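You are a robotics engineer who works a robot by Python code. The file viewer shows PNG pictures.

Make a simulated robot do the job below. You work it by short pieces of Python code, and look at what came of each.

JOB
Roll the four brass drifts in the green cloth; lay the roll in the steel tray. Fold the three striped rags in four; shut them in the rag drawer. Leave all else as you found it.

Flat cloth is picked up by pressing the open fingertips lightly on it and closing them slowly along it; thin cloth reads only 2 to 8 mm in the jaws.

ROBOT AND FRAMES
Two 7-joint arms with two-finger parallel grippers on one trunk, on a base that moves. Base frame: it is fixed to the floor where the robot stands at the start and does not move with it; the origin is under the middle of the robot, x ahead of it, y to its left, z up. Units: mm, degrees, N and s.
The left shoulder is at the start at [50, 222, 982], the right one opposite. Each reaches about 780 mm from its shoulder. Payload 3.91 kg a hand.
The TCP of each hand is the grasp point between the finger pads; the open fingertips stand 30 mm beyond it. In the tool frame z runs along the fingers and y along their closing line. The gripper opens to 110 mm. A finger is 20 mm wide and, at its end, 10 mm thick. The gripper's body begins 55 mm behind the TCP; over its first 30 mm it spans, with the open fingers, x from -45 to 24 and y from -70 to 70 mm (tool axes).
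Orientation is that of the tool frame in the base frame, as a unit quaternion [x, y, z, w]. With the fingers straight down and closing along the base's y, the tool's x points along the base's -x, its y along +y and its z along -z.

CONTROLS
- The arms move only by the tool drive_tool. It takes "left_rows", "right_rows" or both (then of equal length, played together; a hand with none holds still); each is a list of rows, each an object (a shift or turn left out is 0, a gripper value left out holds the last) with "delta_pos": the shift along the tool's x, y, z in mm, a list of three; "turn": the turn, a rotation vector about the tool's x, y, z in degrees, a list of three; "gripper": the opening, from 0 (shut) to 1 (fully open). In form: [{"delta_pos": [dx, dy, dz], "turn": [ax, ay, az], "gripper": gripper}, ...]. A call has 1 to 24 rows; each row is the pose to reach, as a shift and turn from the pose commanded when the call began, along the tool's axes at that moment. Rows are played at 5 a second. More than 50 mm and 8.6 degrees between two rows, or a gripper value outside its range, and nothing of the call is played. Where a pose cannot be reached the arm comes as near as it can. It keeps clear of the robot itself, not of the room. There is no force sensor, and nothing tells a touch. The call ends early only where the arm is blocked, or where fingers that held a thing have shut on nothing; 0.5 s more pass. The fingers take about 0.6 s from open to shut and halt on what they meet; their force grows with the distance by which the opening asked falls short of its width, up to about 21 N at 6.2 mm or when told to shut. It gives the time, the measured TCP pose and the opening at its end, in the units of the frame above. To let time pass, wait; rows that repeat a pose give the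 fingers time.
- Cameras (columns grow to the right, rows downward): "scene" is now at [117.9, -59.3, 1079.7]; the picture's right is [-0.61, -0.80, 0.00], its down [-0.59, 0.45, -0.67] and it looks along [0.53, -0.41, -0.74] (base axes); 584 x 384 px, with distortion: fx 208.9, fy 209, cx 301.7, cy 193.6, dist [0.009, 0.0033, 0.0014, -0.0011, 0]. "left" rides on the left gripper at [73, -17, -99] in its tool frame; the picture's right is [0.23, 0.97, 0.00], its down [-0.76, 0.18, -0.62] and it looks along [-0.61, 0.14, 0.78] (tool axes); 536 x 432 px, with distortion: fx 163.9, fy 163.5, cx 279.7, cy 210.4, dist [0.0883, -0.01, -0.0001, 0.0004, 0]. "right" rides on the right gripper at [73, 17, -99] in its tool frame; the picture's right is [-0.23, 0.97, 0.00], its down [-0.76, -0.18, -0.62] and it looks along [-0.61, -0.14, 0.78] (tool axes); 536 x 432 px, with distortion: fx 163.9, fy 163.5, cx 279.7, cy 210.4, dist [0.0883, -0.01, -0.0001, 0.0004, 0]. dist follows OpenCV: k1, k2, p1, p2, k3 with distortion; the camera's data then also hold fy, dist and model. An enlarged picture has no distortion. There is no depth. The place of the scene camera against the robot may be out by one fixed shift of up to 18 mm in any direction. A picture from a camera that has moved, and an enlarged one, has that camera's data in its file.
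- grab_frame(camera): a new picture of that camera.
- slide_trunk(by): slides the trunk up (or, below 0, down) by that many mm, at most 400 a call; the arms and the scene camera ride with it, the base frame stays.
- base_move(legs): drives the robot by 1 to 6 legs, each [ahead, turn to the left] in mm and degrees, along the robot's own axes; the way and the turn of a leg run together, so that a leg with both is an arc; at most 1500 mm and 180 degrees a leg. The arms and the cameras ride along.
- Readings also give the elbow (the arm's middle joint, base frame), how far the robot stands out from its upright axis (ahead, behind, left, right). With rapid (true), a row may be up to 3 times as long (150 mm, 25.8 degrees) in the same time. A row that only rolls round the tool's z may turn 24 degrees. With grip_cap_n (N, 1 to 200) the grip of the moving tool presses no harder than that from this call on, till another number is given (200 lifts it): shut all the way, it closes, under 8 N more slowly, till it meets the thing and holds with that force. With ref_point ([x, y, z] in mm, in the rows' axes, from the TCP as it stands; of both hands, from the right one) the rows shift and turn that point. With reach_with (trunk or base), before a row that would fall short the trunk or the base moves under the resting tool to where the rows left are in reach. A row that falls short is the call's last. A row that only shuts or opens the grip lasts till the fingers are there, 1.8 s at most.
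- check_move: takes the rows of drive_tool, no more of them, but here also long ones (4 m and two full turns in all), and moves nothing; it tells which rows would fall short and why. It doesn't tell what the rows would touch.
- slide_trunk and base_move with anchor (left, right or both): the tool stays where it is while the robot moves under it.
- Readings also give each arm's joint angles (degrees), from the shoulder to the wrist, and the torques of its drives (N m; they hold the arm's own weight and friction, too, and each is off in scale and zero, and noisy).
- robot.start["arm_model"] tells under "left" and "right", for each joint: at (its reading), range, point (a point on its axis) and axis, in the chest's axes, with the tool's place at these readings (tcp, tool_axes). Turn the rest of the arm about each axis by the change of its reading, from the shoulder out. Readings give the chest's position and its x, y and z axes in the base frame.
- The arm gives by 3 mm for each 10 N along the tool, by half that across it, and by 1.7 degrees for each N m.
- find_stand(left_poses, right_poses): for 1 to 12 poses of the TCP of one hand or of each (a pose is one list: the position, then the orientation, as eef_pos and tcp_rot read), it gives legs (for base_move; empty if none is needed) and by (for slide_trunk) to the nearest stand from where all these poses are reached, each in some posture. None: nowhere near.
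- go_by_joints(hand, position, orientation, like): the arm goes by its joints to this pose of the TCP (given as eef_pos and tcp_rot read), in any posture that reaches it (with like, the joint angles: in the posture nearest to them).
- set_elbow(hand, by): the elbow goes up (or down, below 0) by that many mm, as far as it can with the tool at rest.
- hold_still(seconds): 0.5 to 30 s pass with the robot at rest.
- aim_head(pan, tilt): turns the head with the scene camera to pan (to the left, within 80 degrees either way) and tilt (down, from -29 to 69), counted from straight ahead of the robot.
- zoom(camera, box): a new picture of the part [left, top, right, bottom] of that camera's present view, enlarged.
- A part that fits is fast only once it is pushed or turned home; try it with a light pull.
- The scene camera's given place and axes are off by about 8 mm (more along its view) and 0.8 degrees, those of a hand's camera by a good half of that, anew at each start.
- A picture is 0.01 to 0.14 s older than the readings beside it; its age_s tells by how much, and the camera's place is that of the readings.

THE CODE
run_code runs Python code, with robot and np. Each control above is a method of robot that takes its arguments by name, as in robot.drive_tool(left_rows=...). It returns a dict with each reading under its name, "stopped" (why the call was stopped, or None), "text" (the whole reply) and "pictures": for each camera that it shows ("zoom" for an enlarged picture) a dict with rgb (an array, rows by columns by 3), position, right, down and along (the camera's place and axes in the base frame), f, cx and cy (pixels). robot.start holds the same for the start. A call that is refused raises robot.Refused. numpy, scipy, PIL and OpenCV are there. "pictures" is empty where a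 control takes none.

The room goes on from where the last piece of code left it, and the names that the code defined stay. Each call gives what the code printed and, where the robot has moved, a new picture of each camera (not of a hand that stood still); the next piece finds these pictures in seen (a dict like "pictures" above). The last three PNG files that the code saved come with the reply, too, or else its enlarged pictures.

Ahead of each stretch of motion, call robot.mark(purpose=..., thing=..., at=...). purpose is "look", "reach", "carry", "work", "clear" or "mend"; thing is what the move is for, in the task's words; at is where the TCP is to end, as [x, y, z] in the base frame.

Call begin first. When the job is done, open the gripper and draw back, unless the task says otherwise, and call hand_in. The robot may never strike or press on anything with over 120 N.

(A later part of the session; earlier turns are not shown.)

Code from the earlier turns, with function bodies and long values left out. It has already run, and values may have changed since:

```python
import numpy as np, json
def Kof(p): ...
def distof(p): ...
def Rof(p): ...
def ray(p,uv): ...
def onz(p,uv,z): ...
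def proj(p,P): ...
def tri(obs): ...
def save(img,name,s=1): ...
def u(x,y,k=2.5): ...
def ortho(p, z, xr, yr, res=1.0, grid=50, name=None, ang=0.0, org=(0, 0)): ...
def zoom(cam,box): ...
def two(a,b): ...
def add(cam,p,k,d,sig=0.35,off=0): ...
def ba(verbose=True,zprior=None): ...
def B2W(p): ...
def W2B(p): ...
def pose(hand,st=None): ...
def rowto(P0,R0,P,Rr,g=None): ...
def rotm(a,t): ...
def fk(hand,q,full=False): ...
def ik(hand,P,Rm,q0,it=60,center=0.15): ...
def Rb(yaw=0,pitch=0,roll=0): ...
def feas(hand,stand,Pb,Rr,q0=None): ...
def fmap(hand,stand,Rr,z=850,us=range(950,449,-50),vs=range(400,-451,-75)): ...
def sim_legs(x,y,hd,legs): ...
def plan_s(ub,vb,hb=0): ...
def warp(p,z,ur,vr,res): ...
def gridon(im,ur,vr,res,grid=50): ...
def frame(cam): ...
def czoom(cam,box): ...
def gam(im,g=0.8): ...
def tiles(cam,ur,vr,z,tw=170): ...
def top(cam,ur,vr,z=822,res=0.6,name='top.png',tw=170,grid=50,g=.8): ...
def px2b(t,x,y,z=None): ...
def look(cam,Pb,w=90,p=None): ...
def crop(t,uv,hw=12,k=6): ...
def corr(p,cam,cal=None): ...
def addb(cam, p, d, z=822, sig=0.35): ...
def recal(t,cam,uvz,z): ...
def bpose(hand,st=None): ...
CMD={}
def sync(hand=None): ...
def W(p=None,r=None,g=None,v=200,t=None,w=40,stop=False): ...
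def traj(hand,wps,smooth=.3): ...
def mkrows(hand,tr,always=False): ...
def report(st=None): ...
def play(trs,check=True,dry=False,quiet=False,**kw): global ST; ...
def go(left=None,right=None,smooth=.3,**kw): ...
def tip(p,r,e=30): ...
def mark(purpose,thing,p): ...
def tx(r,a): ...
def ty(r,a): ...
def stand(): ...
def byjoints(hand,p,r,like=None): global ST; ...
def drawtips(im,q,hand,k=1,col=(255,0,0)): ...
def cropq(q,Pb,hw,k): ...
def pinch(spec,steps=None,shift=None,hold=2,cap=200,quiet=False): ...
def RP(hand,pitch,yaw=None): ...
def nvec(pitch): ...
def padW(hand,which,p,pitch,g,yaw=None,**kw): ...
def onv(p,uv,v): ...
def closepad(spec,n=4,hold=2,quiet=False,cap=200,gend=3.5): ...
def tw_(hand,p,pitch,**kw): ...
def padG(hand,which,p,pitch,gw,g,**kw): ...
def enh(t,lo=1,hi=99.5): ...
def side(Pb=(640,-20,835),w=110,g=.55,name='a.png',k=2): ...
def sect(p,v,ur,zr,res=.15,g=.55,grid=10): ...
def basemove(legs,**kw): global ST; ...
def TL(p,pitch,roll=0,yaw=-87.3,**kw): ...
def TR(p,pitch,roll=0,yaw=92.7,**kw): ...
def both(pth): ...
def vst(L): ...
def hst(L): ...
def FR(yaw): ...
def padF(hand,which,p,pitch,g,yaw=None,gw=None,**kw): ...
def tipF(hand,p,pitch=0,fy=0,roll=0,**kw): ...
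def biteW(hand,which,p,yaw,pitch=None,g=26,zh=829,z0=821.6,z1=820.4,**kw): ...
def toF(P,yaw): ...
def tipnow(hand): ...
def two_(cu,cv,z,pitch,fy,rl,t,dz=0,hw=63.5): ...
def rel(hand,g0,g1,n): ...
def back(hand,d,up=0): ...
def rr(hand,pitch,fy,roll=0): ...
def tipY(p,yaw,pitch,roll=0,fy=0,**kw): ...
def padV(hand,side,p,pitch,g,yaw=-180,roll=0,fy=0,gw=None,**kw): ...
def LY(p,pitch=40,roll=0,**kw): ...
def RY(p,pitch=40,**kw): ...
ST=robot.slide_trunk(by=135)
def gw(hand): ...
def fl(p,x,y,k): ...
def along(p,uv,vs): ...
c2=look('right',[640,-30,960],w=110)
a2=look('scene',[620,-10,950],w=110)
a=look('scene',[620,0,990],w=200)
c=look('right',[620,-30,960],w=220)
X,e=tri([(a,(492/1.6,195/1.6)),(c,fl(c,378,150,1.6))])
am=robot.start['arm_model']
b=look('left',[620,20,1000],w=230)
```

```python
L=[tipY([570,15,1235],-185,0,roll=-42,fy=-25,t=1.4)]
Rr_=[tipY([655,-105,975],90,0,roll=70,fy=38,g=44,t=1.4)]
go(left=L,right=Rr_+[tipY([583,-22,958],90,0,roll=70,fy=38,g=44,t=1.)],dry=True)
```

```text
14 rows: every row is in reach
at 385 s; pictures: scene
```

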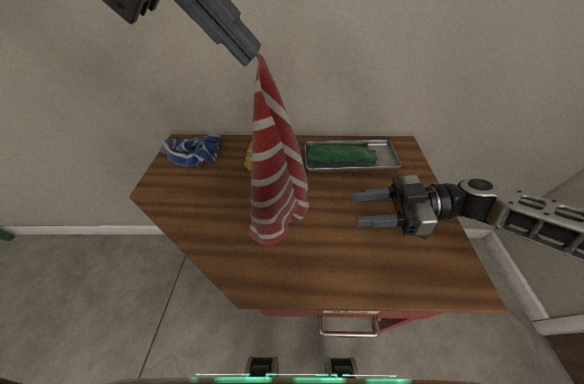

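```python
mark('carry','red rag',[650,300,960])
go(left=[tipY([622,30,1195],-185,0,roll=-40,v=120),tipY([635,150,1085],-185,0,roll=-38,v=170),tipY([650,285,935],-170,0,roll=-30,v=170)],
   right=[tipY([630,-130,975],90,0,roll=55,g=30,t=.9),tipY([640,-20,935],90,0,roll=5,g=26,t=1.5)])
t=top('scene',(500,780),(-40,300),z=828,res=.35,name='a.png',g=.6,grid=25,tw=120)
c=look('right',[630,110,830],w=170);save(gam(c['rgb'],.5),'c.png',1.6)
b=look('left',[630,130,830],w=250);save(gam(b['rgb'],.6),'b.png',1.6)
```

```text
l at [648.9 300.2 961. ] err [-1.1  0.2  0. ] 0.3deg grip 0.8 q [75, 78, -91, 99, 115, -67, -159]
r at [639.7 -22.8 964.8] err [-0.3 -0.2 -0.1] 0.1deg grip 25.7 q [81, 17, -93, 102, 81, -81, -5]
chest [ 256.7  -33.4 1221.7] clock 388.1 stopped None
at 388 s; pictures: scene, right, left, a.png, c.png, b.png
```

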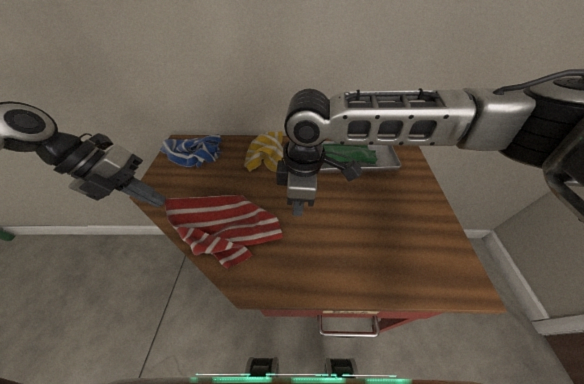

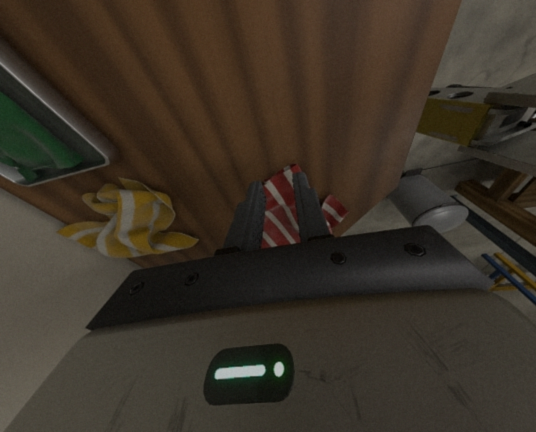

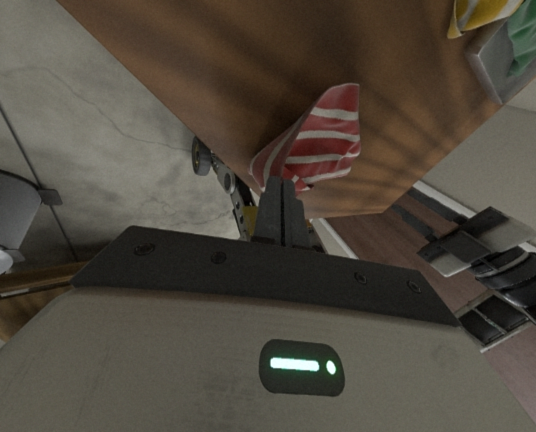

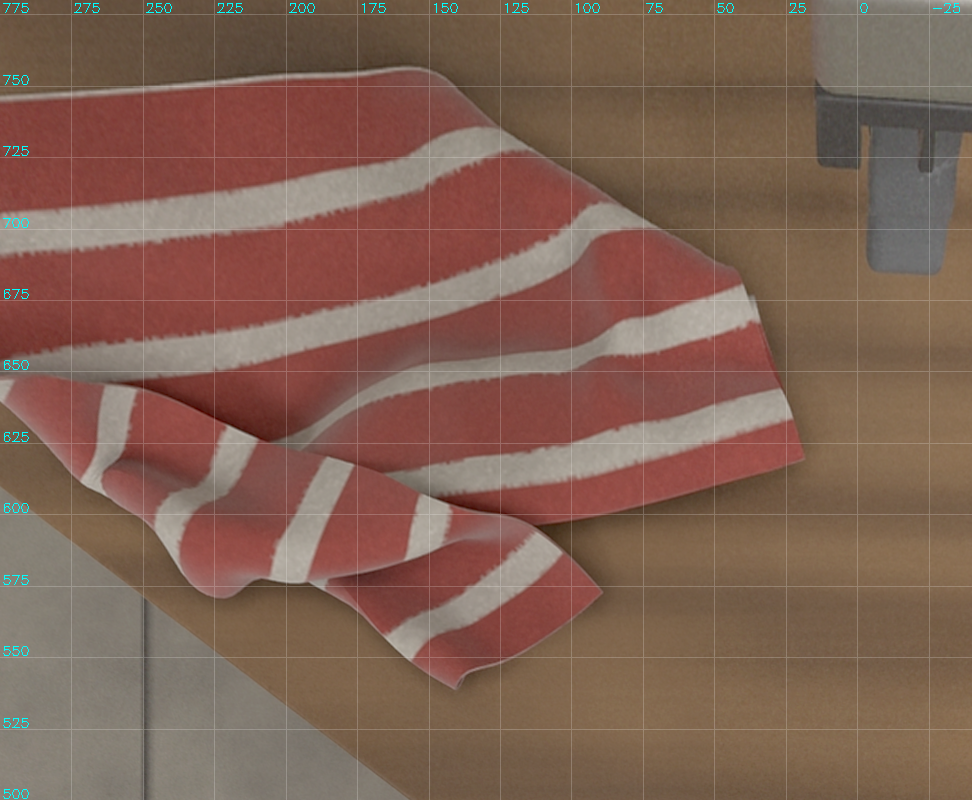

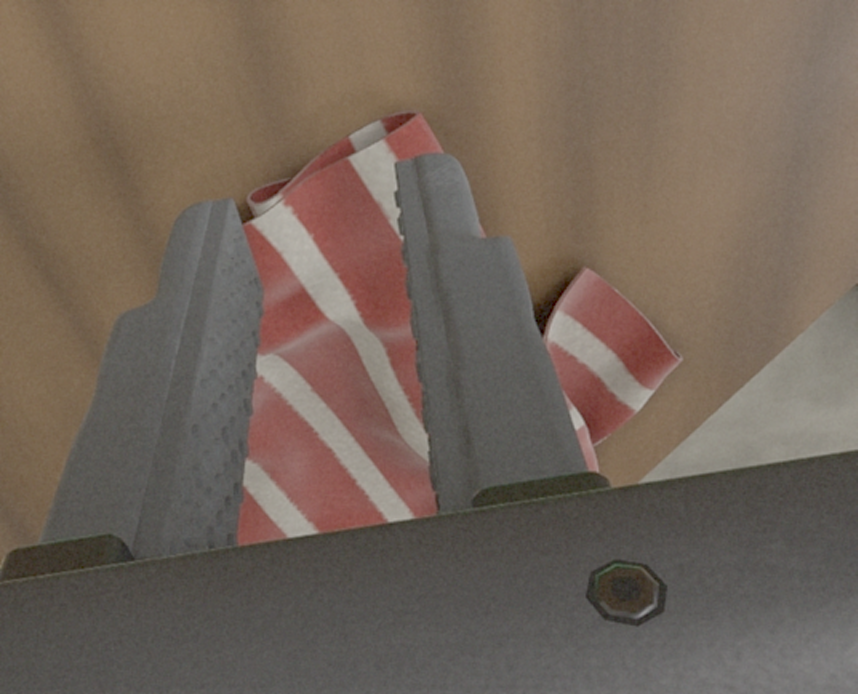

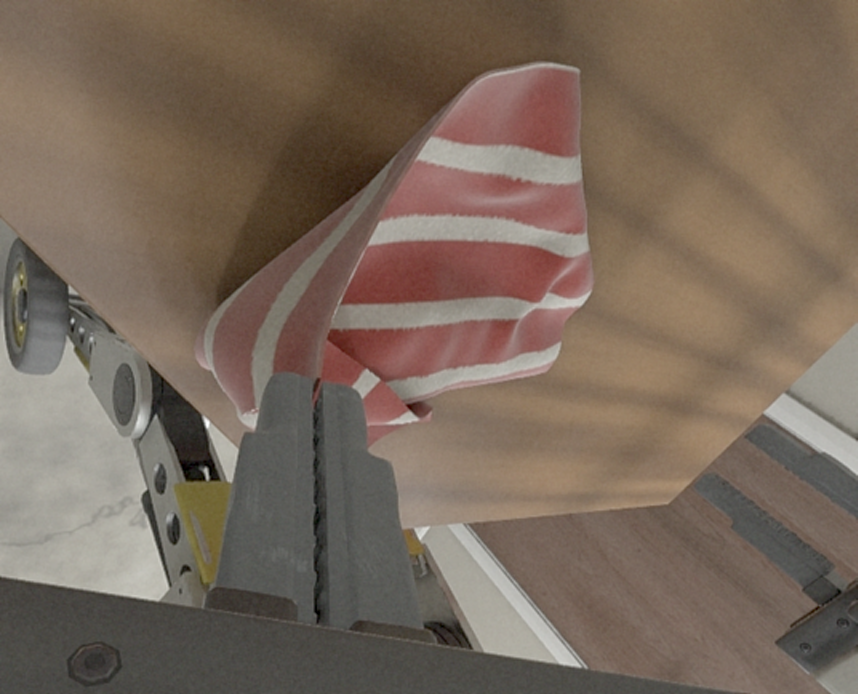

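```python
report()
print(gw('left'),gw('right'))
p=frame('scene'); save(p['rgb'],'s.png',2)
t=top('scene',(460,860),(-120,380),z=822,res=0.5,name='t.png')
```

```text
l at [648.9 300.2 961. ] err [-1.1  0.2  0. ] 0.3deg grip 0.8 q [75, 78, -91, 99, 115, -67, -159]
r at [639.7 -22.8 964.8] err [-0.3 -0.2 -0.1] 0.1deg grip 25.7 q [81, 17, -93, 102, 81, -81, -5]
chest [ 256.7  -33.4 1221.7] clock 388.1 stopped None
0.8 25.7
at 388 s; pictures: s.png, t.png
```

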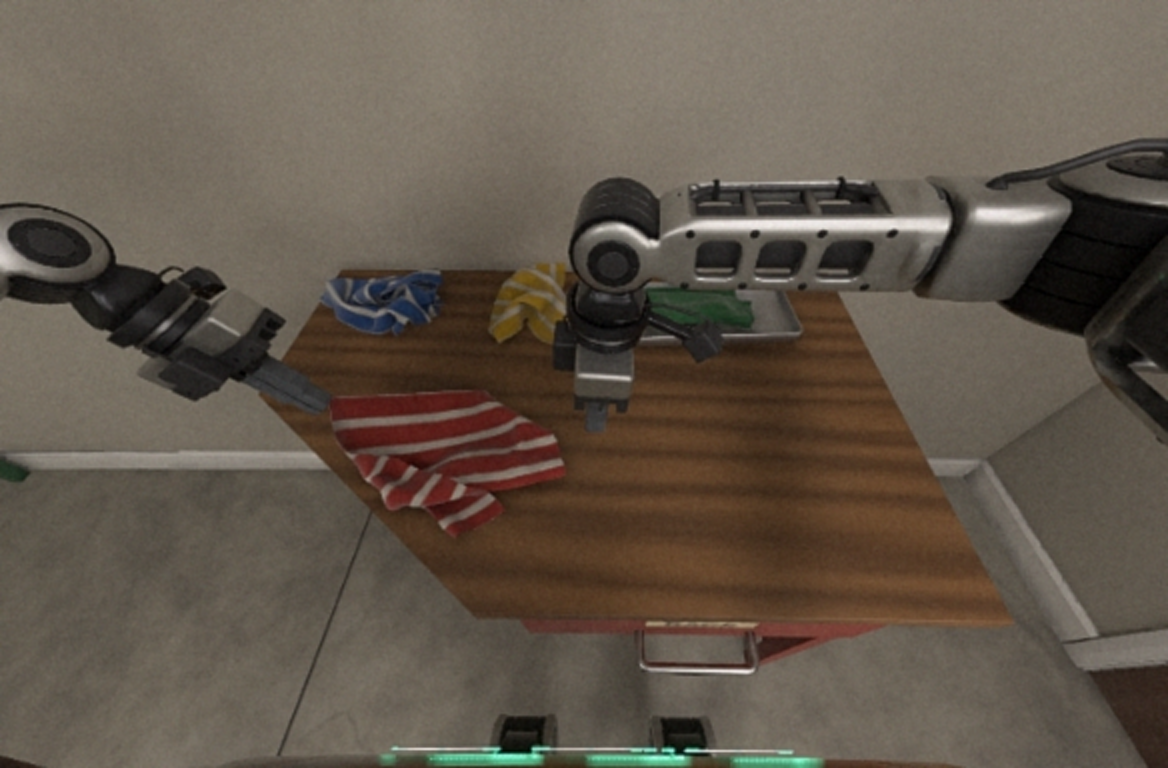

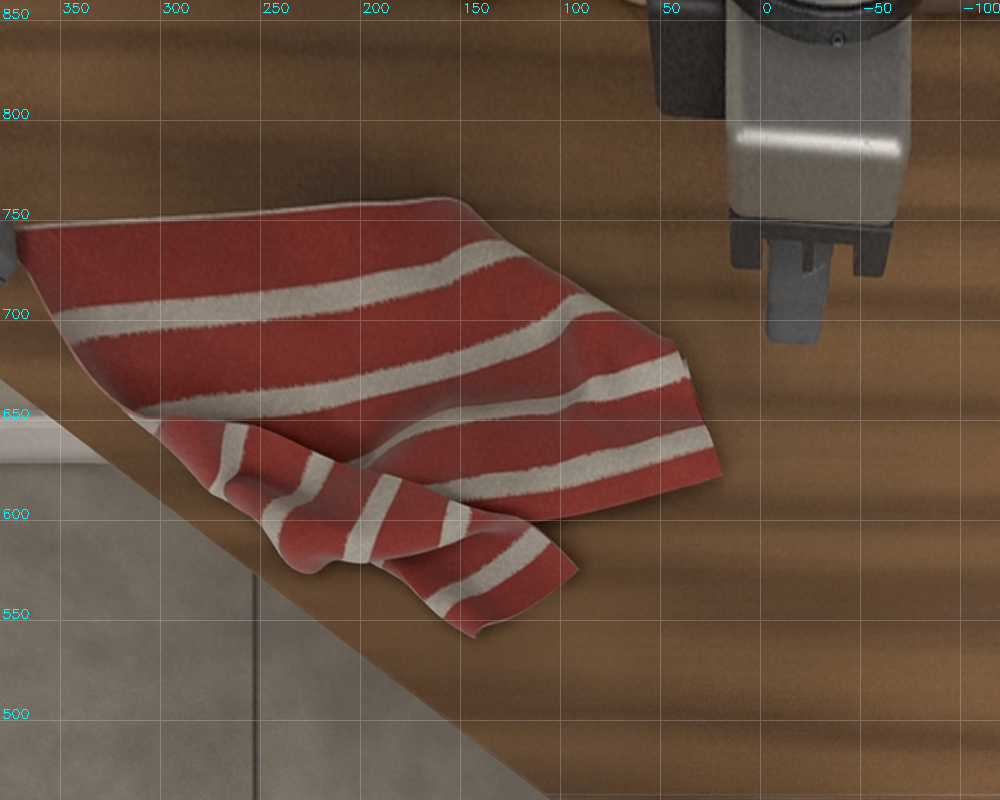

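```python
a=look('right',[580,105,822],110);b=look('scene',[580,105,822],70);c=look('left',[600,150,830],170)
save(gam(a['rgb'],.8),'a.png');save(gam(b['rgb'],.8),'b.png');save(gam(c['rgb'],.8),'c.png')
print(a['rgb'].shape,b['rgb'].shape)
```

```text
(434, 536, 3) (385, 584, 3)
at 388 s; pictures: a.png, b.png, c.png
```

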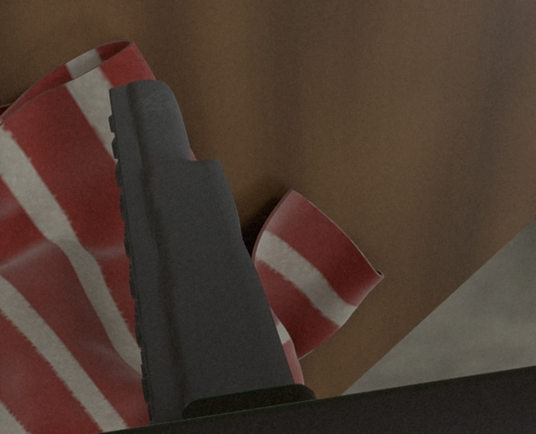

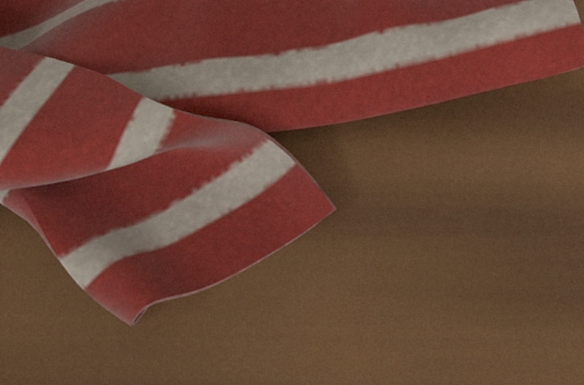

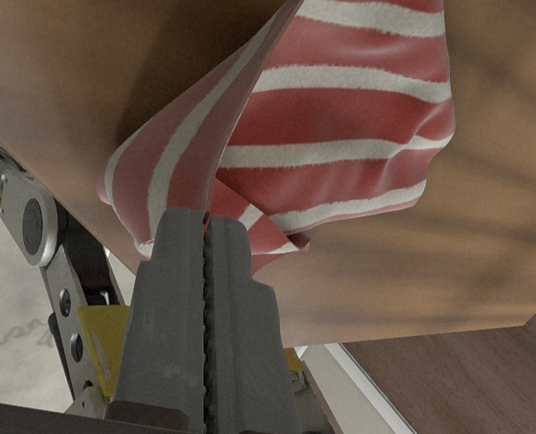

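```python
for nm,pa,pb in [('corner',(291,190),(336,209)),('fold',(383,276),(133,325)),('stripe a',(265,231),(293,163)),('stripe b',(253,259),(268,138))]:
    r_=tri([(a,pa),(b,pb)]);print(nm,r_)
print(tri([(a,(291,190)),(b,(336,209)),(c,(311,240))]))
```

```text
corner (array([576.4, -73.7, 825.9]), [0.8, 0.8])
fold (array([558. , -14.9, 826.5]), [1.1, 1.1])
stripe a (array([590.8, -64.3, 831.1]), [0.2, 0.2])
stripe b (array([598.3, -58.7, 836.4]), [0.6, 0.6])
(array([578.2, -72.9, 822.5]), [2.5, 1.2, 2.5])
at 388 s; pictures: none, as the robot has not moved
```

```python
for nm,pa,pb in [('corner',(291,190),(336,209)),('fold',(383,276),(133,325)),('stripe a',(265,231),(293,163)),('stripe b',(253,259),(268,138)),('s a2',(358,307),(85,290))]:
    r_=tri([(a,pa),(b,pb)]);print(nm,W2B(r_[0]).round(1),r_[1])
```

```text
corner [574.   90.1 825.9] [0.8, 0.8]
fold [540.  141.4 826.5] [1.1, 1.1]
stripe a [585.3 103.1 831.1] [0.2, 0.2]
stripe b [590.9 110.5 836.4] [0.6, 0.6]
s a2 [549.4 156.9 826.8] [0.9, 0.9]
at 388 s; pictures: none, as the robot has not moved
```

```python
pin=[568.5,114.5]
wp=[padF('right',-1,[570,108,865],-4,27,yaw=49,v=180)]+biteW('right',-1,pin,49,g=27,zh=838)
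go(right=wp,dry=True)
mark('reach','corner of the red rag',[570,113,851])
go(right=wp)
print(gw('right'),gw('left'))
```

```text
18 rows: every row is in reach
l at [649.  300.1 961.4] err [-1.   0.1  0.4] 0.3deg grip 0.8 q [79, 78, -95, 99, 116, -66, -159]
r at [571.9 112.1 851.6] err [0.5 0.1 1.4] 0.1deg grip 2.3 q [66, -11, -100, 76, 71, -77, 42]
chest [ 256.6  -33.4 1219.5] clock 391.9 stopped None
2.3 0.8
at 392 s; pictures: scene, right
```

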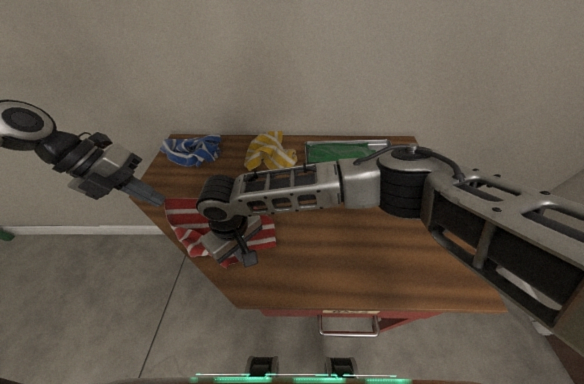

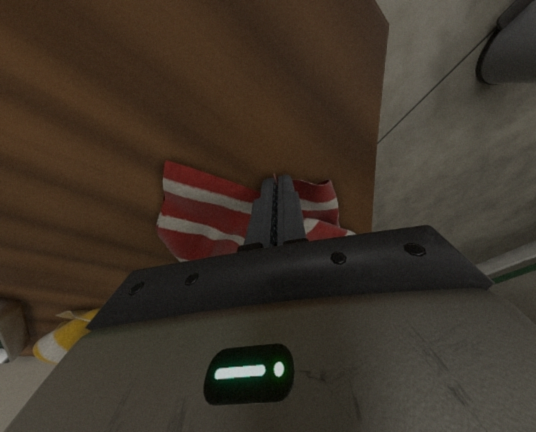

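```python
L=[tipY([660,262,975],-150,0,-28,t=.8),tipY([690,190,1070],-115,5,-25,t=1.0),tipY([720,60,1115],-92,12,-20,t=.9),tipY([730,-66,1118],-90,15,-18,t=.8)]
Rr_=[tipY([590,85,905],55,0,0,t=.8),tipY([660,-35,1050],78,5,0,t=1.0),tipY([715,-188,1112],90,12,0,t=.9),tipY([730,-318,1115],90,15,0,t=.8)]
go(left=L,right=Rr_,dry=True)
tl,tr=traj('left',L),traj('right',Rr_)
print(len(tl),len(tr),[int(np.linalg.norm((a_[0]+a_[1].apply([0,0,30]))-(b_[0]+b_[1].apply([0,0,30])))) for a_,b_ in zip(tl,tr)])
```

```text
19 rows: every row is in reach
19 19 [219, 214, 209, 205, 203, 206, 210, 216, 222, 228, 232, 237, 241, 246, 248, 249, 250, 251, 252]
at 392 s; pictures: scene
```

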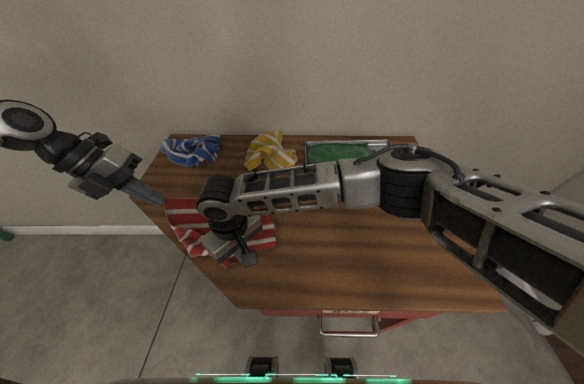

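```python
mark('carry','red rag',[730,-192,1145])
go(left=L,right=Rr_)
print(gw('left'),gw('right'))
p=frame('scene');save(gam(p['rgb'],.8),'s.png',2)
```

```text
l at [ 722.3  -57.3 1145.6] err [ 0.  -0.2  0. ] 0.1deg grip 0.8 q [108, 20, -93, 95, 96, -71, -11]
r at [ 722.7 -318.1 1143.8] err [ 0.5 -0.1 -0.2] 0.4deg grip 2.3 q [95, 60, -76, 105, 87, -97, -46]
chest [ 256.8  -33.2 1220. ] clock 396.2 stopped None
0.8 2.3
at 397 s; pictures: scene, right, left, s.png
```

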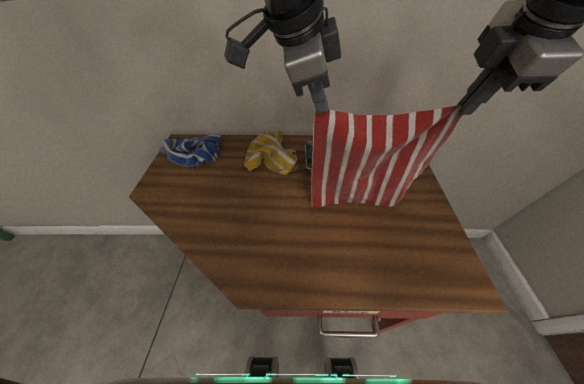

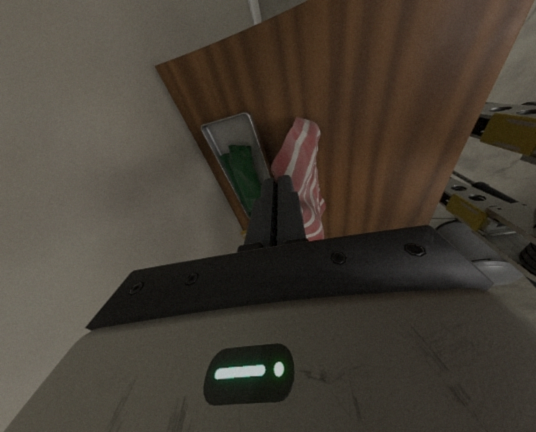

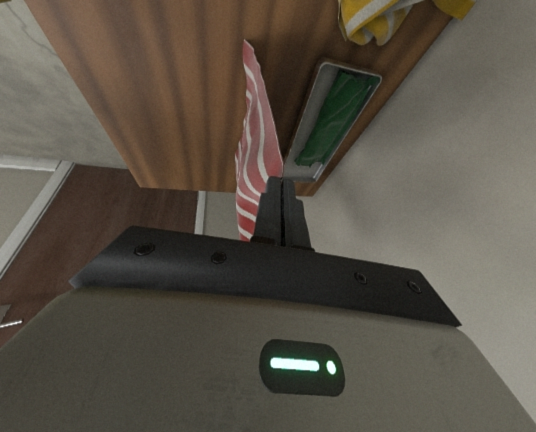

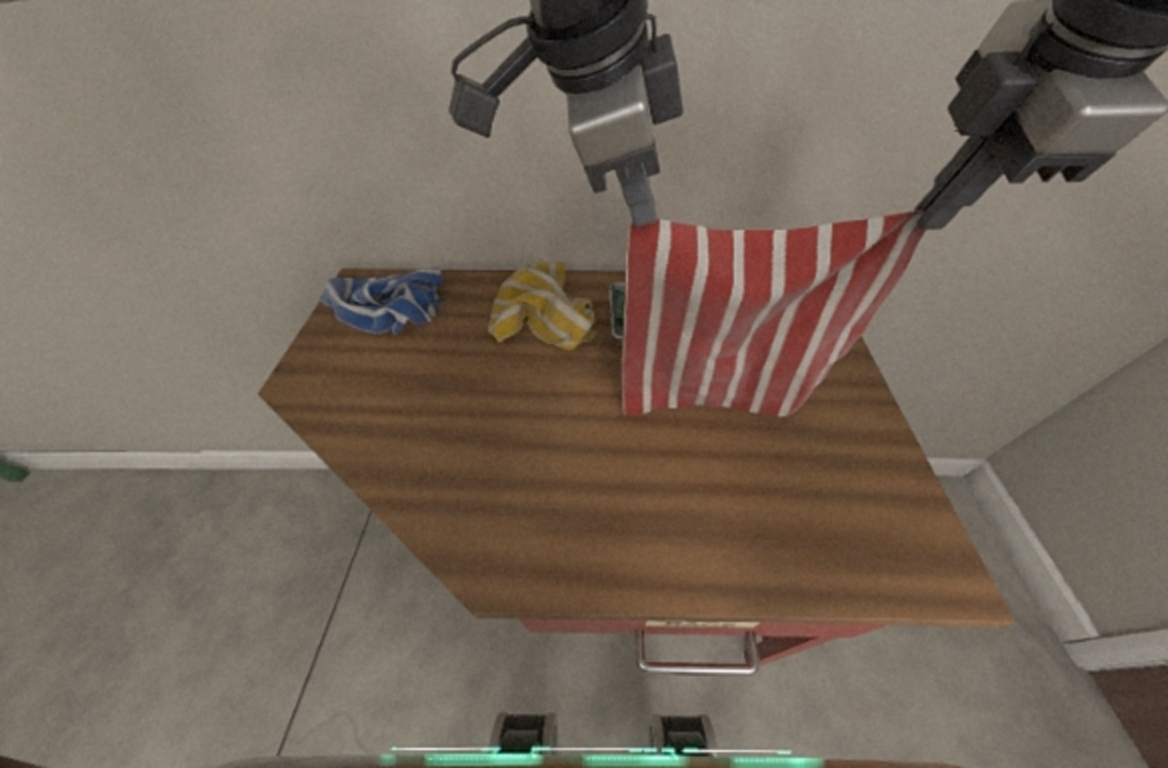

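```python
def pair(pts,vl,vr,rl=-18,rr_=0,**kw):
    """pts: (u,z,pitch,t); both hands side by side"""
    L=[tipY([u_,vl,z_],-90,p_,rl,t=t_,**kw) for u_,z_,p_,t_ in pts]
    Q=[tipY([u_,vr,z_],90,p_,rr_,t=t_,**kw) for u_,z_,p_,t_ in pts]
    return L,Q
L,Q=pair([(700,1090,15,.4),(600,1020,12,.8),(500,955,6,.8),(435,920,0,.6)],-63,-318)
go(left=L,right=Q,dry=True)
mark('work','red rag',[435,-190,950])
go(left=L,right=Q)
print(gw('left'),gw('right'))
t=top('scene',(400,800),(-400,40),z=820,res=0.5,name='t.png')
```

```text
15 rows: right hand would fall short: row 10, 11, 12, 13, 14, 15 (row 10: joint 4 at its end (1 is at the shoulder); short by 29.0 mm and 1.0 degrees; the last pose is in reach with the trunk moved by -250.0 mm; with reach_with the robot looks for a place from which the rows are in reach)
CHECK right hand would fall short: row 10, 11, 12, 13, 14, 15 (row 10: joint 4 at its end (1 is at the shoulder); short by 29.0 mm and 1.0 degrees; the last pose is in reach with the trunk moved by -250.0 mm; with reach_with the robot looks for a place from which the rows are in reach)
Traceback (most recent call last):
  File "code154", line 9, in <module>
    go(left=L,right=Q)
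    ~~^^^^^^^^^^^^^^^^
  File "code18", line 80, in go
    return play(trs,**kw)
  File "code18", line 69, in play
    if 'fall short' in c['text']: print('CHECK',c['text']);raise RuntimeError('would fall short')
                                                           ^^^^^^^^^^^^^^^^^^^^^^^^^^^^^^^^^^^^^^
RuntimeError: would fall short
at 398 s; pictures: scene
```

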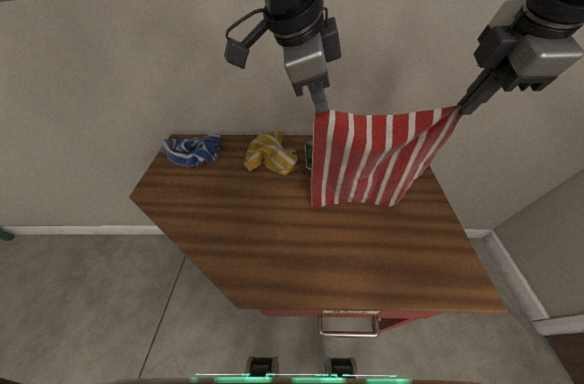

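```python
def pair(pts,vl,vr,**kw):
    """pts: (u,z,pitch,roll_l,roll_r,t); both hands side by side"""
    L=[tipY([u_,vl,z_],-90,p_,a_,t=t_,**kw) for u_,z_,p_,a_,b_,t_ in pts]
    Q=[tipY([u_,vr,z_],90,p_,b_,t=t_,**kw) for u_,z_,p_,a_,b_,t_ in pts]
    return L,Q
for pe,ue,rl in [(-15,450,15),(-25,445,15),(-30,440,18),(-20,460,18)]:
    L,Q=pair([(700,1090,12,-18,3,.4),(600,1020,0,-18,10,.8),(510,960,pe*.7,-18,rl,.8),(ue,918,pe,-18,rl,.6)],-63,-318)
    print(pe,ue,rl);go(left=L,right=Q,dry=True)
```

```text
-15 450 15
15 rows: every row is in reach
-25 445 15
15 rows: every row is in reach
-30 440 18
15 rows: every row is in reach
-20 460 18
15 rows: every row is in reach
at 398 s; pictures: scene
```

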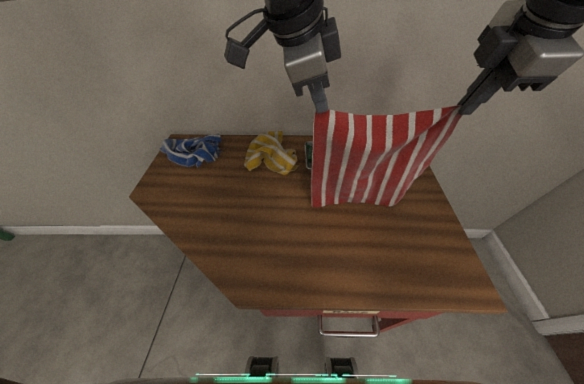

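```python
L,Q=pair([(700,1090,12,-18,3,.4),(600,1020,0,-18,9,.8),(510,960,-11,-18,14,.8),(450,920,-16,-18,15,.6)],-63,-318)
mark('work','red rag',[455,-190,950])
go(left=L,right=Q)
print(gw('left'),gw('right'))
t=top('scene',(400,800),(-400,40),z=820,res=0.5,name='t.png')
```

```text
l at [458.5 -54.2 947.3] err [ 0.3 -0.1 -0.1] 0.2deg grip 0.8 q [86, 19, -109, 128, 85, -55, 14]
r at [ 458.  -325.4  947.9] err [-0.3  0.   0. ] 0.1deg grip 2.3 q [67, 94, -92, 137, 95, -74, -53]
chest [ 256.8  -33.2 1218.8] clock 401.3 stopped None
0.8 2.3
at 401 s; pictures: scene, right, left, t.png
```

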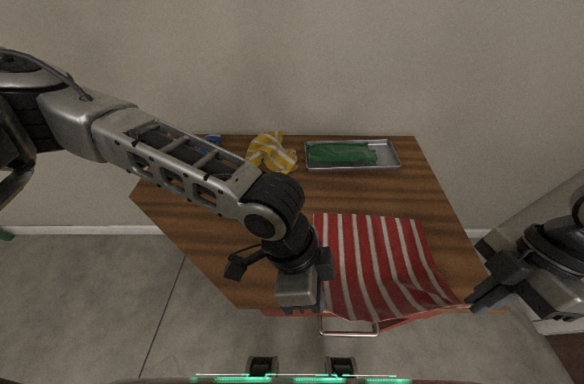

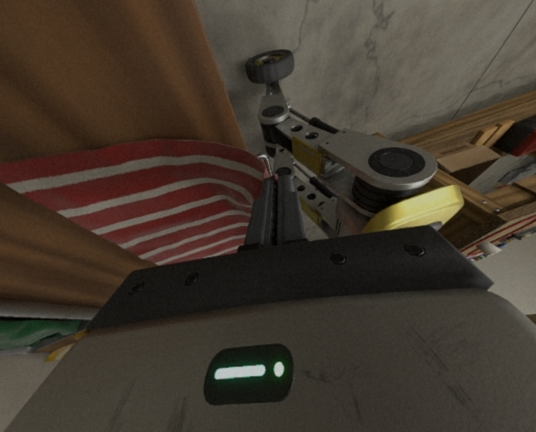

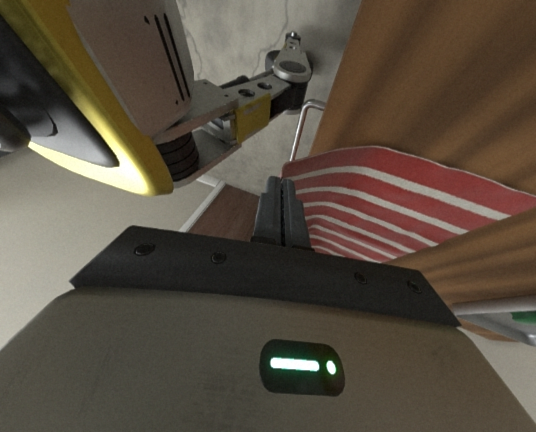

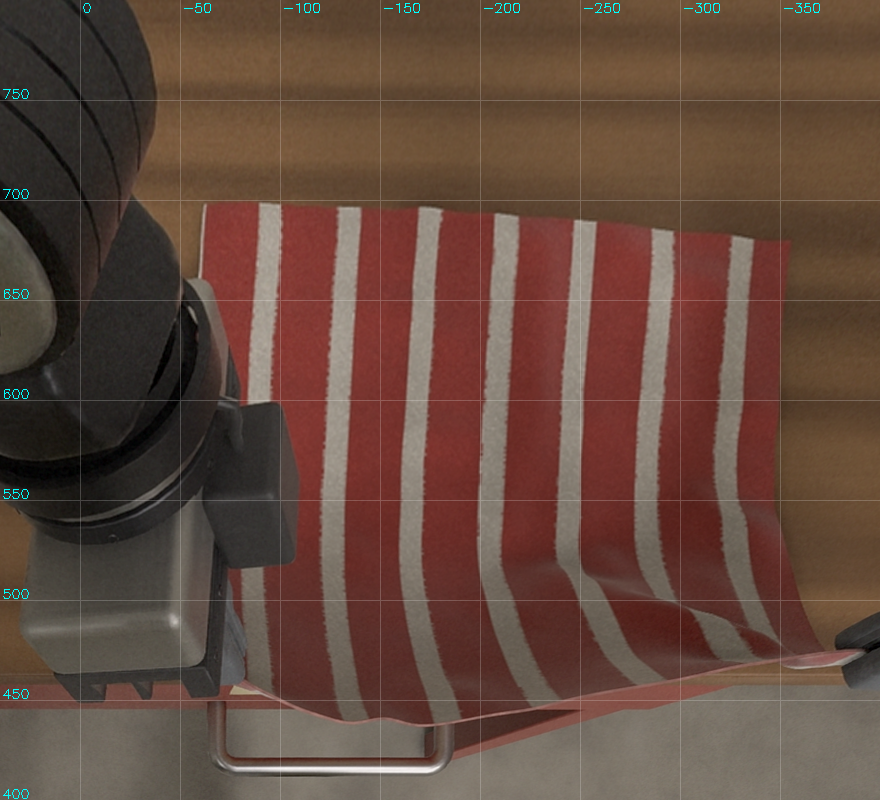

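```python
a=look('left',tipnow('left'),90);b=look('right',tipnow('right'),90);c=look('scene',[455,-300,915],110)
save(gam(a['rgb'],.7),'a.png');save(gam(b['rgb'],.7),'b.png');save(gam(c['rgb'],.7),'c.png')
print(tipnow('left'),tipnow('right'))
```

```text
[450. -63. 920.] [ 450. -318.  920.]
at 401 s; pictures: a.png, b.png, c.png
```

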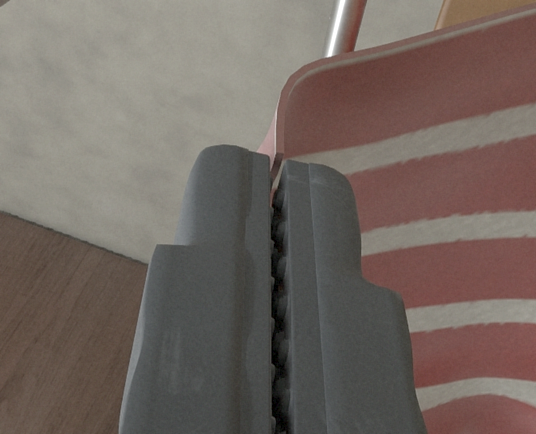

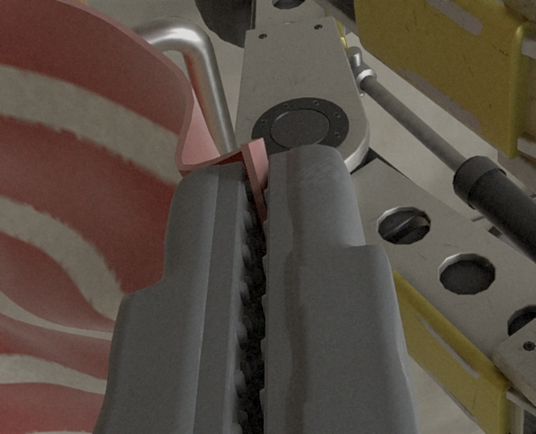

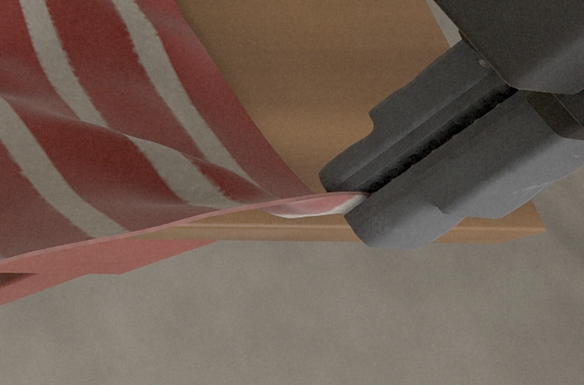

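```python
L=[tipY([540,-64,938],-90,-18,-16,t=.7),tipY([625,-67,912],-90,-20,-13,t=.6),tipY([676,-69,862],-90,-22,-10,t=.55),tipY([694,-70,829],-90,-22,-10,t=.55)]
Q=[tipY([530,-330,938],90,-18,12,t=.7),tipY([608,-338,912],90,-20,8,t=.6),tipY([655,-341,862],90,-22,5,t=.55),tipY([672,-342,829],90,-22,5,t=.55)]
go(left=L,right=Q,dry=True)
mark('work','red rag',[694,-206,857])
go(left=L,right=Q)
print(gw('left'),gw('right'))
t=top('scene',(460,760),(-400,0),z=822,res=0.45,name='t.png')
a=look('left',tipnow('left'),130);b=look('right',tipnow('right'),130)
save(gam(a['rgb'],.7),'a.png');save(gam(b['rgb'],.7),'b.png')
```

```text
14 rows: every row is in reach
l at [705.2 -65.1 856.5] err [-0.1  0.   0.1] 0.1deg grip 0.8 q [73, -2, -103, 46, 110, -78, -48]
r at [ 683.  -344.5  856.9] err [-0.2 -0.1  0.2] 0.1deg grip 2.3 q [70, 48, -95, 73, 96, -85, -67]
chest [ 256.8  -33.2 1219.4] clock 404.8 stopped None
0.8 2.3
at 405 s; pictures: scene, right, left, t.png, a.png, b.png
```

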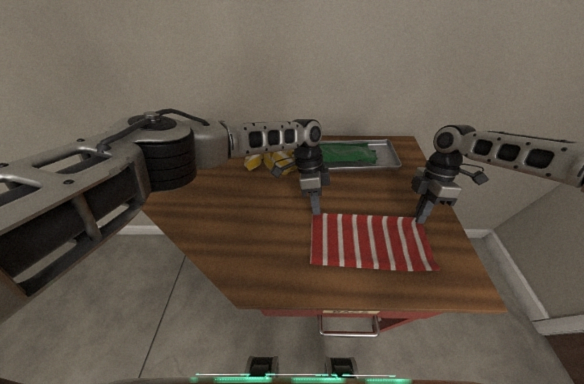

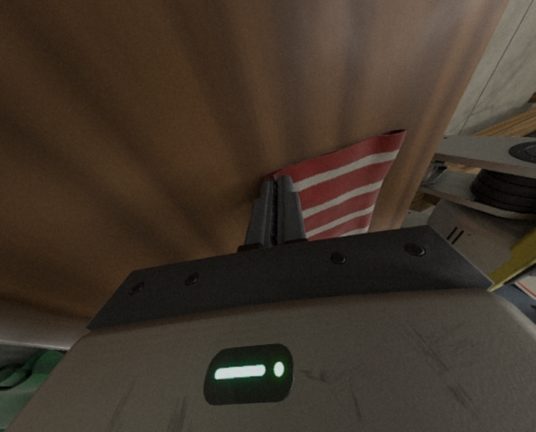

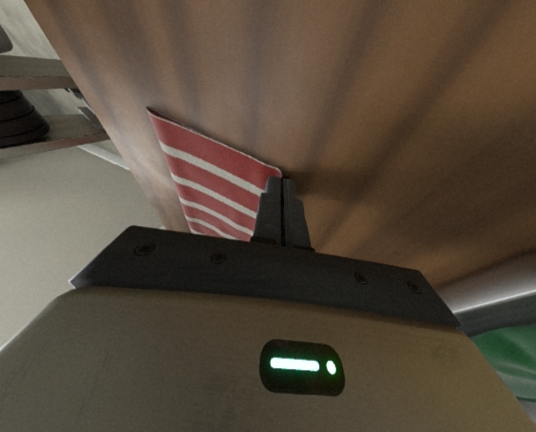

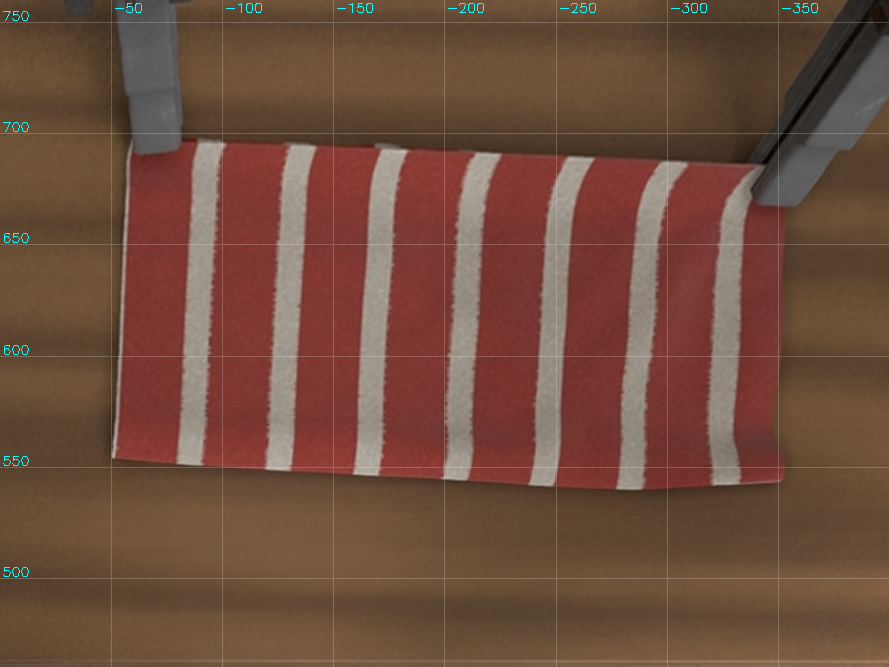

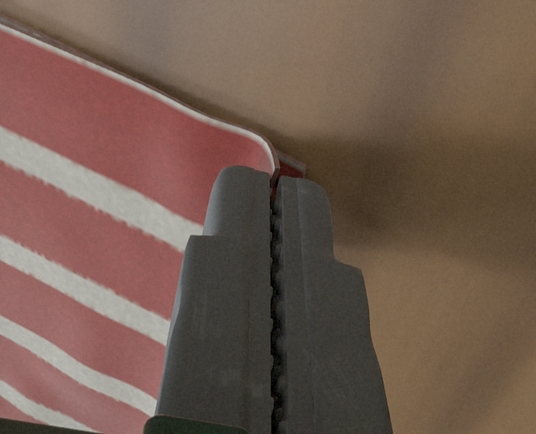

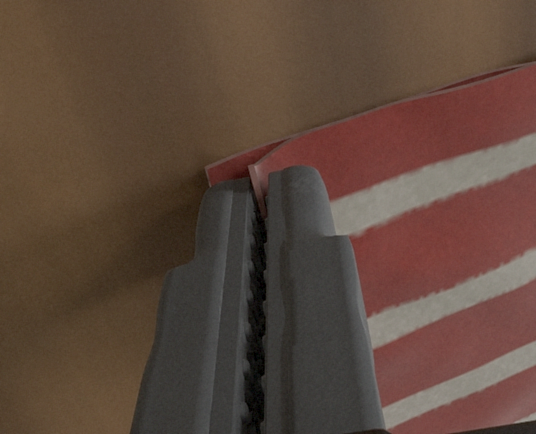

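```python
def bite2(hand,side,p,yaw,pitch,fy,g=29,zh=834,z0=823.6,z1=821.8,roll=None):
    """edge bite closing along v; pad 'side' (inner) stays at p"""
    roll=7*side if roll is None else roll
    dz=7*abs(np.sin(np.radians(pitch)))
    k=dict(yaw=yaw,roll=roll,fy=fy)
    return [padV(hand,side,[p[0],p[1],zh+dz],pitch,g,v=80,**k),padV(hand,side,[p[0],p[1],z0+dz],pitch,g,t=.35,stop=True,**k),
            padV(hand,side,[p[0],p[1],z1+dz],pitch,0,gw=7,t=.9,stop=True,**k),W(t=.4,stop=True)]
def relW(hand,g=16,d=22):
    P0,r0,_=CMD[hand];z=r0.apply([0,0,1])
    return [W(P0-z*3+np.array([0,0,1.5]),r0,g,t=.5,stop=True),W(P0-z*d+np.array([4,0,4]),r0,g,v=90)]
L=relW('left')+[tipY([640,-60,880],-60,-5,-8,g=29,t=.9),padV('left',-1,[568,-73,858],6,29,yaw=0,roll=-7,fy=-3,t=1.5)]
Q=relW('right')+[tipY([690,-260,885],115,-12,0,g=29,t=.9),padV('right',-1,[684,-79,858],-5,29,yaw=180,roll=-7,fy=-3,t=1.6)]
go(left=L,right=Q,dry=True)
sv={h_:list(CMD[h_]) for h_ in CMD}
L2=L+bite2('left',-1,[568,-73],0,6,-3)+[tipY([567,-90,885],0,8,-7,-3),tipY([562,-160,932],0,10,-5,-3),tipY([558,-240,935],0,12,-3,-3),tipY([555,-310,890],0,15,-5,-3),tipY([554,-338,835],0,15,-8,-3)]
Q2=Q+bite2('right',-1,[684,-79],180,-5,-3)+[tipY([683,-96,885],180,-5,-7,-3),tipY([678,-166,932],180,-5,-5,-3),tipY([674,-246,935],180,-5,0,-3),tipY([671,-316,890],180,-5,5,-3),tipY([670,-344,835],180,-5,10,-3)]
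go(left=L2,right=Q2,dry=True)
```

```text
19 rows: every row is in reach
41 rows: left hand would fall short: row 21, 22, 23, 24 (row 21: joint 2 at its end (1 is at the shoulder); short by 40.0 mm and 1.0 degrees; no clear posture reaches the last pose from here; it does with the tool turned by [-28.0, 8.0, -8.0] degrees about the base axes; with reach_with the robot looks for a place from which the rows are in reach)
at 405 s; pictures: scene
```

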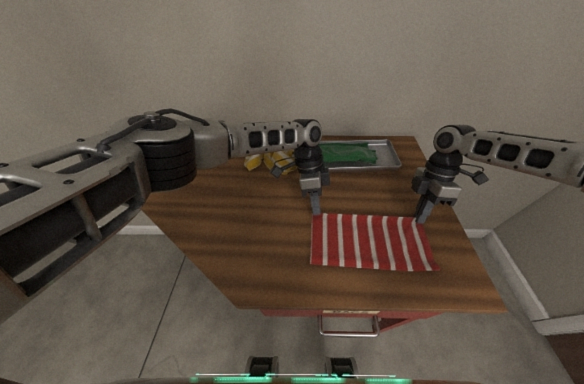

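```python
print(ST['stands out'],ST['trunk travel left (down, up)'],W2B(list(ST['robot x, y, heading'][:2])+[0]))
import itertools
cx,cy=W2B(list(ST['robot x, y, heading'][:2])+[0])[:2]
def standof(hd,dz=0):
    d=np.array([256.8-cx,-33.2-cy]);c_,s_=np.cos(np.radians(hd)),np.sin(np.radians(hd))
    return (cx+c_*d[0]-s_*d[1],cy+s_*d[0]+c_*d[1],1219.4+dz,hd)
for hd in (0,-8,-15):
  for dz in (0,-100,-200):
    out=[]
    for pi_,ro in [(5,-5),(5,-20),(0,-30)]:
        w_=tipY([554,-338,835],0,pi_,ro,-3)
        q,e,mg=feas('left',standof(hd,dz),w_['p'],w_['r'],[73,-2,-103,46,110,-78,0])
        out.append((round(e),np.round(q).astype(int).tolist()))
    print(hd,dz,out)
```

```text
[580.0, 290.0, 290.0, 490.0] [-461.0, 21.0] [256.1 -37.    0. ]
0 0 [(198, [55, -22, -92, 46, 52, -81, 85]), (83, [52, -22, -90, 57, 49, -68, 85]), (8, [52, -22, -89, 61, 57, -57, 80])]
0 -100 [(175, [76, -22, -92, 55, 72, -85, 91]), (72, [72, -22, -90, 67, 65, -72, 94]), (0, [74, -22, -94, 72, 74, -57, 92])]
0 -200 [(165, [98, -22, -90, 56, 93, -85, 92]), (69, [94, -22, -89, 69, 87, -71, 97]), (0, [91, -22, -90, 75, 89, -60, 95])]
-8 0 [(122, [59, -22, -91, 48, 55, -80, 89]), (0, [62, -21, -98, 64, 58, -62, 97]), (0, [62, -14, -98, 70, 62, -51, 94])]
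-8 -100 [(99, [77, -22, -92, 58, 73, -84, 95]), (0, [80, -20, -96, 74, 72, -67, 103]), (0, [77, -13, -96, 80, 73, -56, 101])]
-8 -200 [(93, [98, -22, -90, 59, 92, -85, 96]), (0, [96, -20, -92, 76, 88, -69, 104]), (0, [92, -13, -91, 83, 86, -59, 103])]
-15 0 [(38, [61, -22, -91, 54, 57, -79, 94]), (0, [65, -13, -99, 72, 58, -62, 105]), (0, [64, -6, -99, 77, 59, -50, 102])]
-15 -100 [(19, [80, -22, -93, 63, 75, -83, 100]), (0, [82, -13, -97, 81, 72, -66, 110]), (0, [79, -5, -97, 87, 70, -55, 109])]
-15 -200 [(16, [98, -22, -91, 65, 93, -85, 101]), (0, [98, -12, -93, 83, 87, -69, 110]), (0, [94, -5, -92, 90, 84, -59, 109])]
at 405 s; pictures: none, as the robot has not moved
```

```python
FL=[tipY([567,-90,885],0,7,-9,-3),tipY([562,-160,932],0,6,-15,-3),tipY([558,-240,935],0,4,-24,-3),tipY([556,-305,892],0,2,-31,-3),tipY([556,-333,842],0,0,-33,-3)]
FQ=[tipY([683,-96,885],180,-5,-7,-3),tipY([678,-166,932],180,-5,-5,-3),tipY([674,-246,935],180,-6,0,-3),tipY([672,-311,892],180,-7,0,-3),tipY([672,-339,842],180,-8,0,-3)]
c=go(left=L+bite2('left',-1,[568,-73],0,6,-3)+FL,right=Q+bite2('right',-1,[684,-79],180,-5,-3)+FQ,dry=True)
if 'fall short' not in c['text']:
    mark('clear','red rag',[700,-70,880])
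    go(left=L[:2],right=Q[:2],quiet=True) if False else None
    mark('reach','end of the folded red rag',[568,-58,888])
    go(left=L,right=Q)
    t=top('scene',(460,760),(-400,0),z=823,res=0.45,name='t.png')
```

```text
40 rows: every row is in reach
l at [566.1 -54.3 886. ] err [0.3 0.5 0.2] 0.2deg grip 27.7 q [88, 10, -118, 113, 68, -60, 107]
r at [687.3 -61.  886.2] err [-0.3  0.2  0.3] 0.3deg grip 28.1 q [76, 12, -98, 80, 81, -85, -107]
chest [ 256.8  -33.2 1218.5] clock 409.1 stopped None
at 409 s; pictures: scene, right, left, t.png
```

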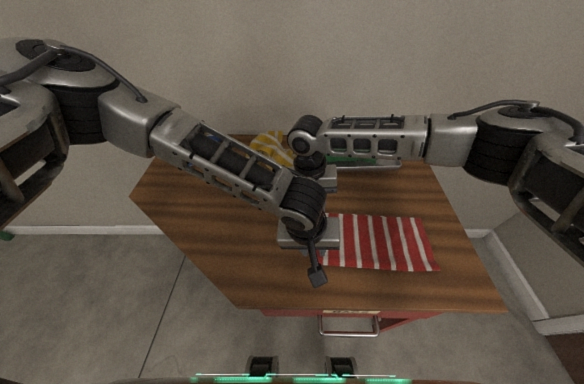

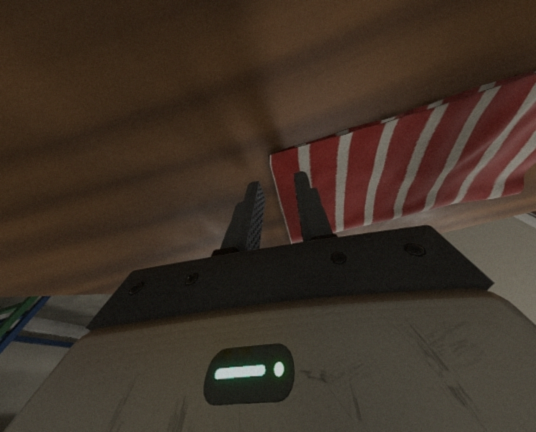

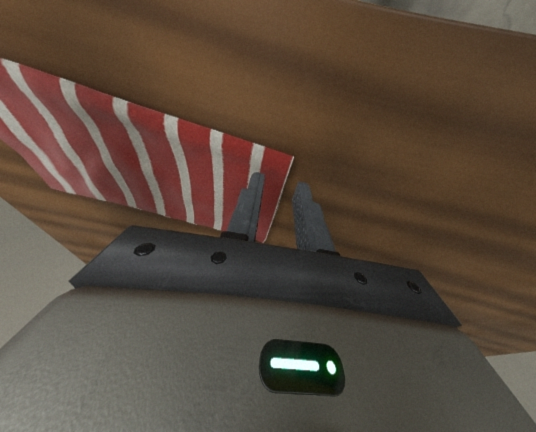

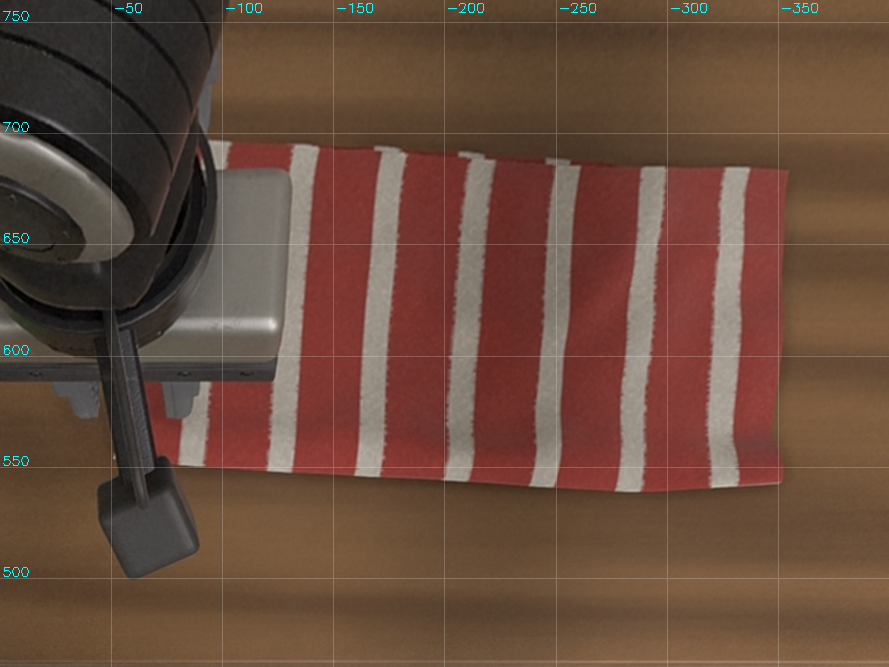

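```python
ta=top('left',(530,630),(-110,-10),z=823,res=0.2,name=None,grid=10,tw=120)
tb=top('right',(620,720),(-110,-10),z=823,res=0.2,name=None,grid=10,tw=120)
save(hst([ta['im'],tb['im']]),'t.png')
```

```text
at 409 s; pictures: t.png
```

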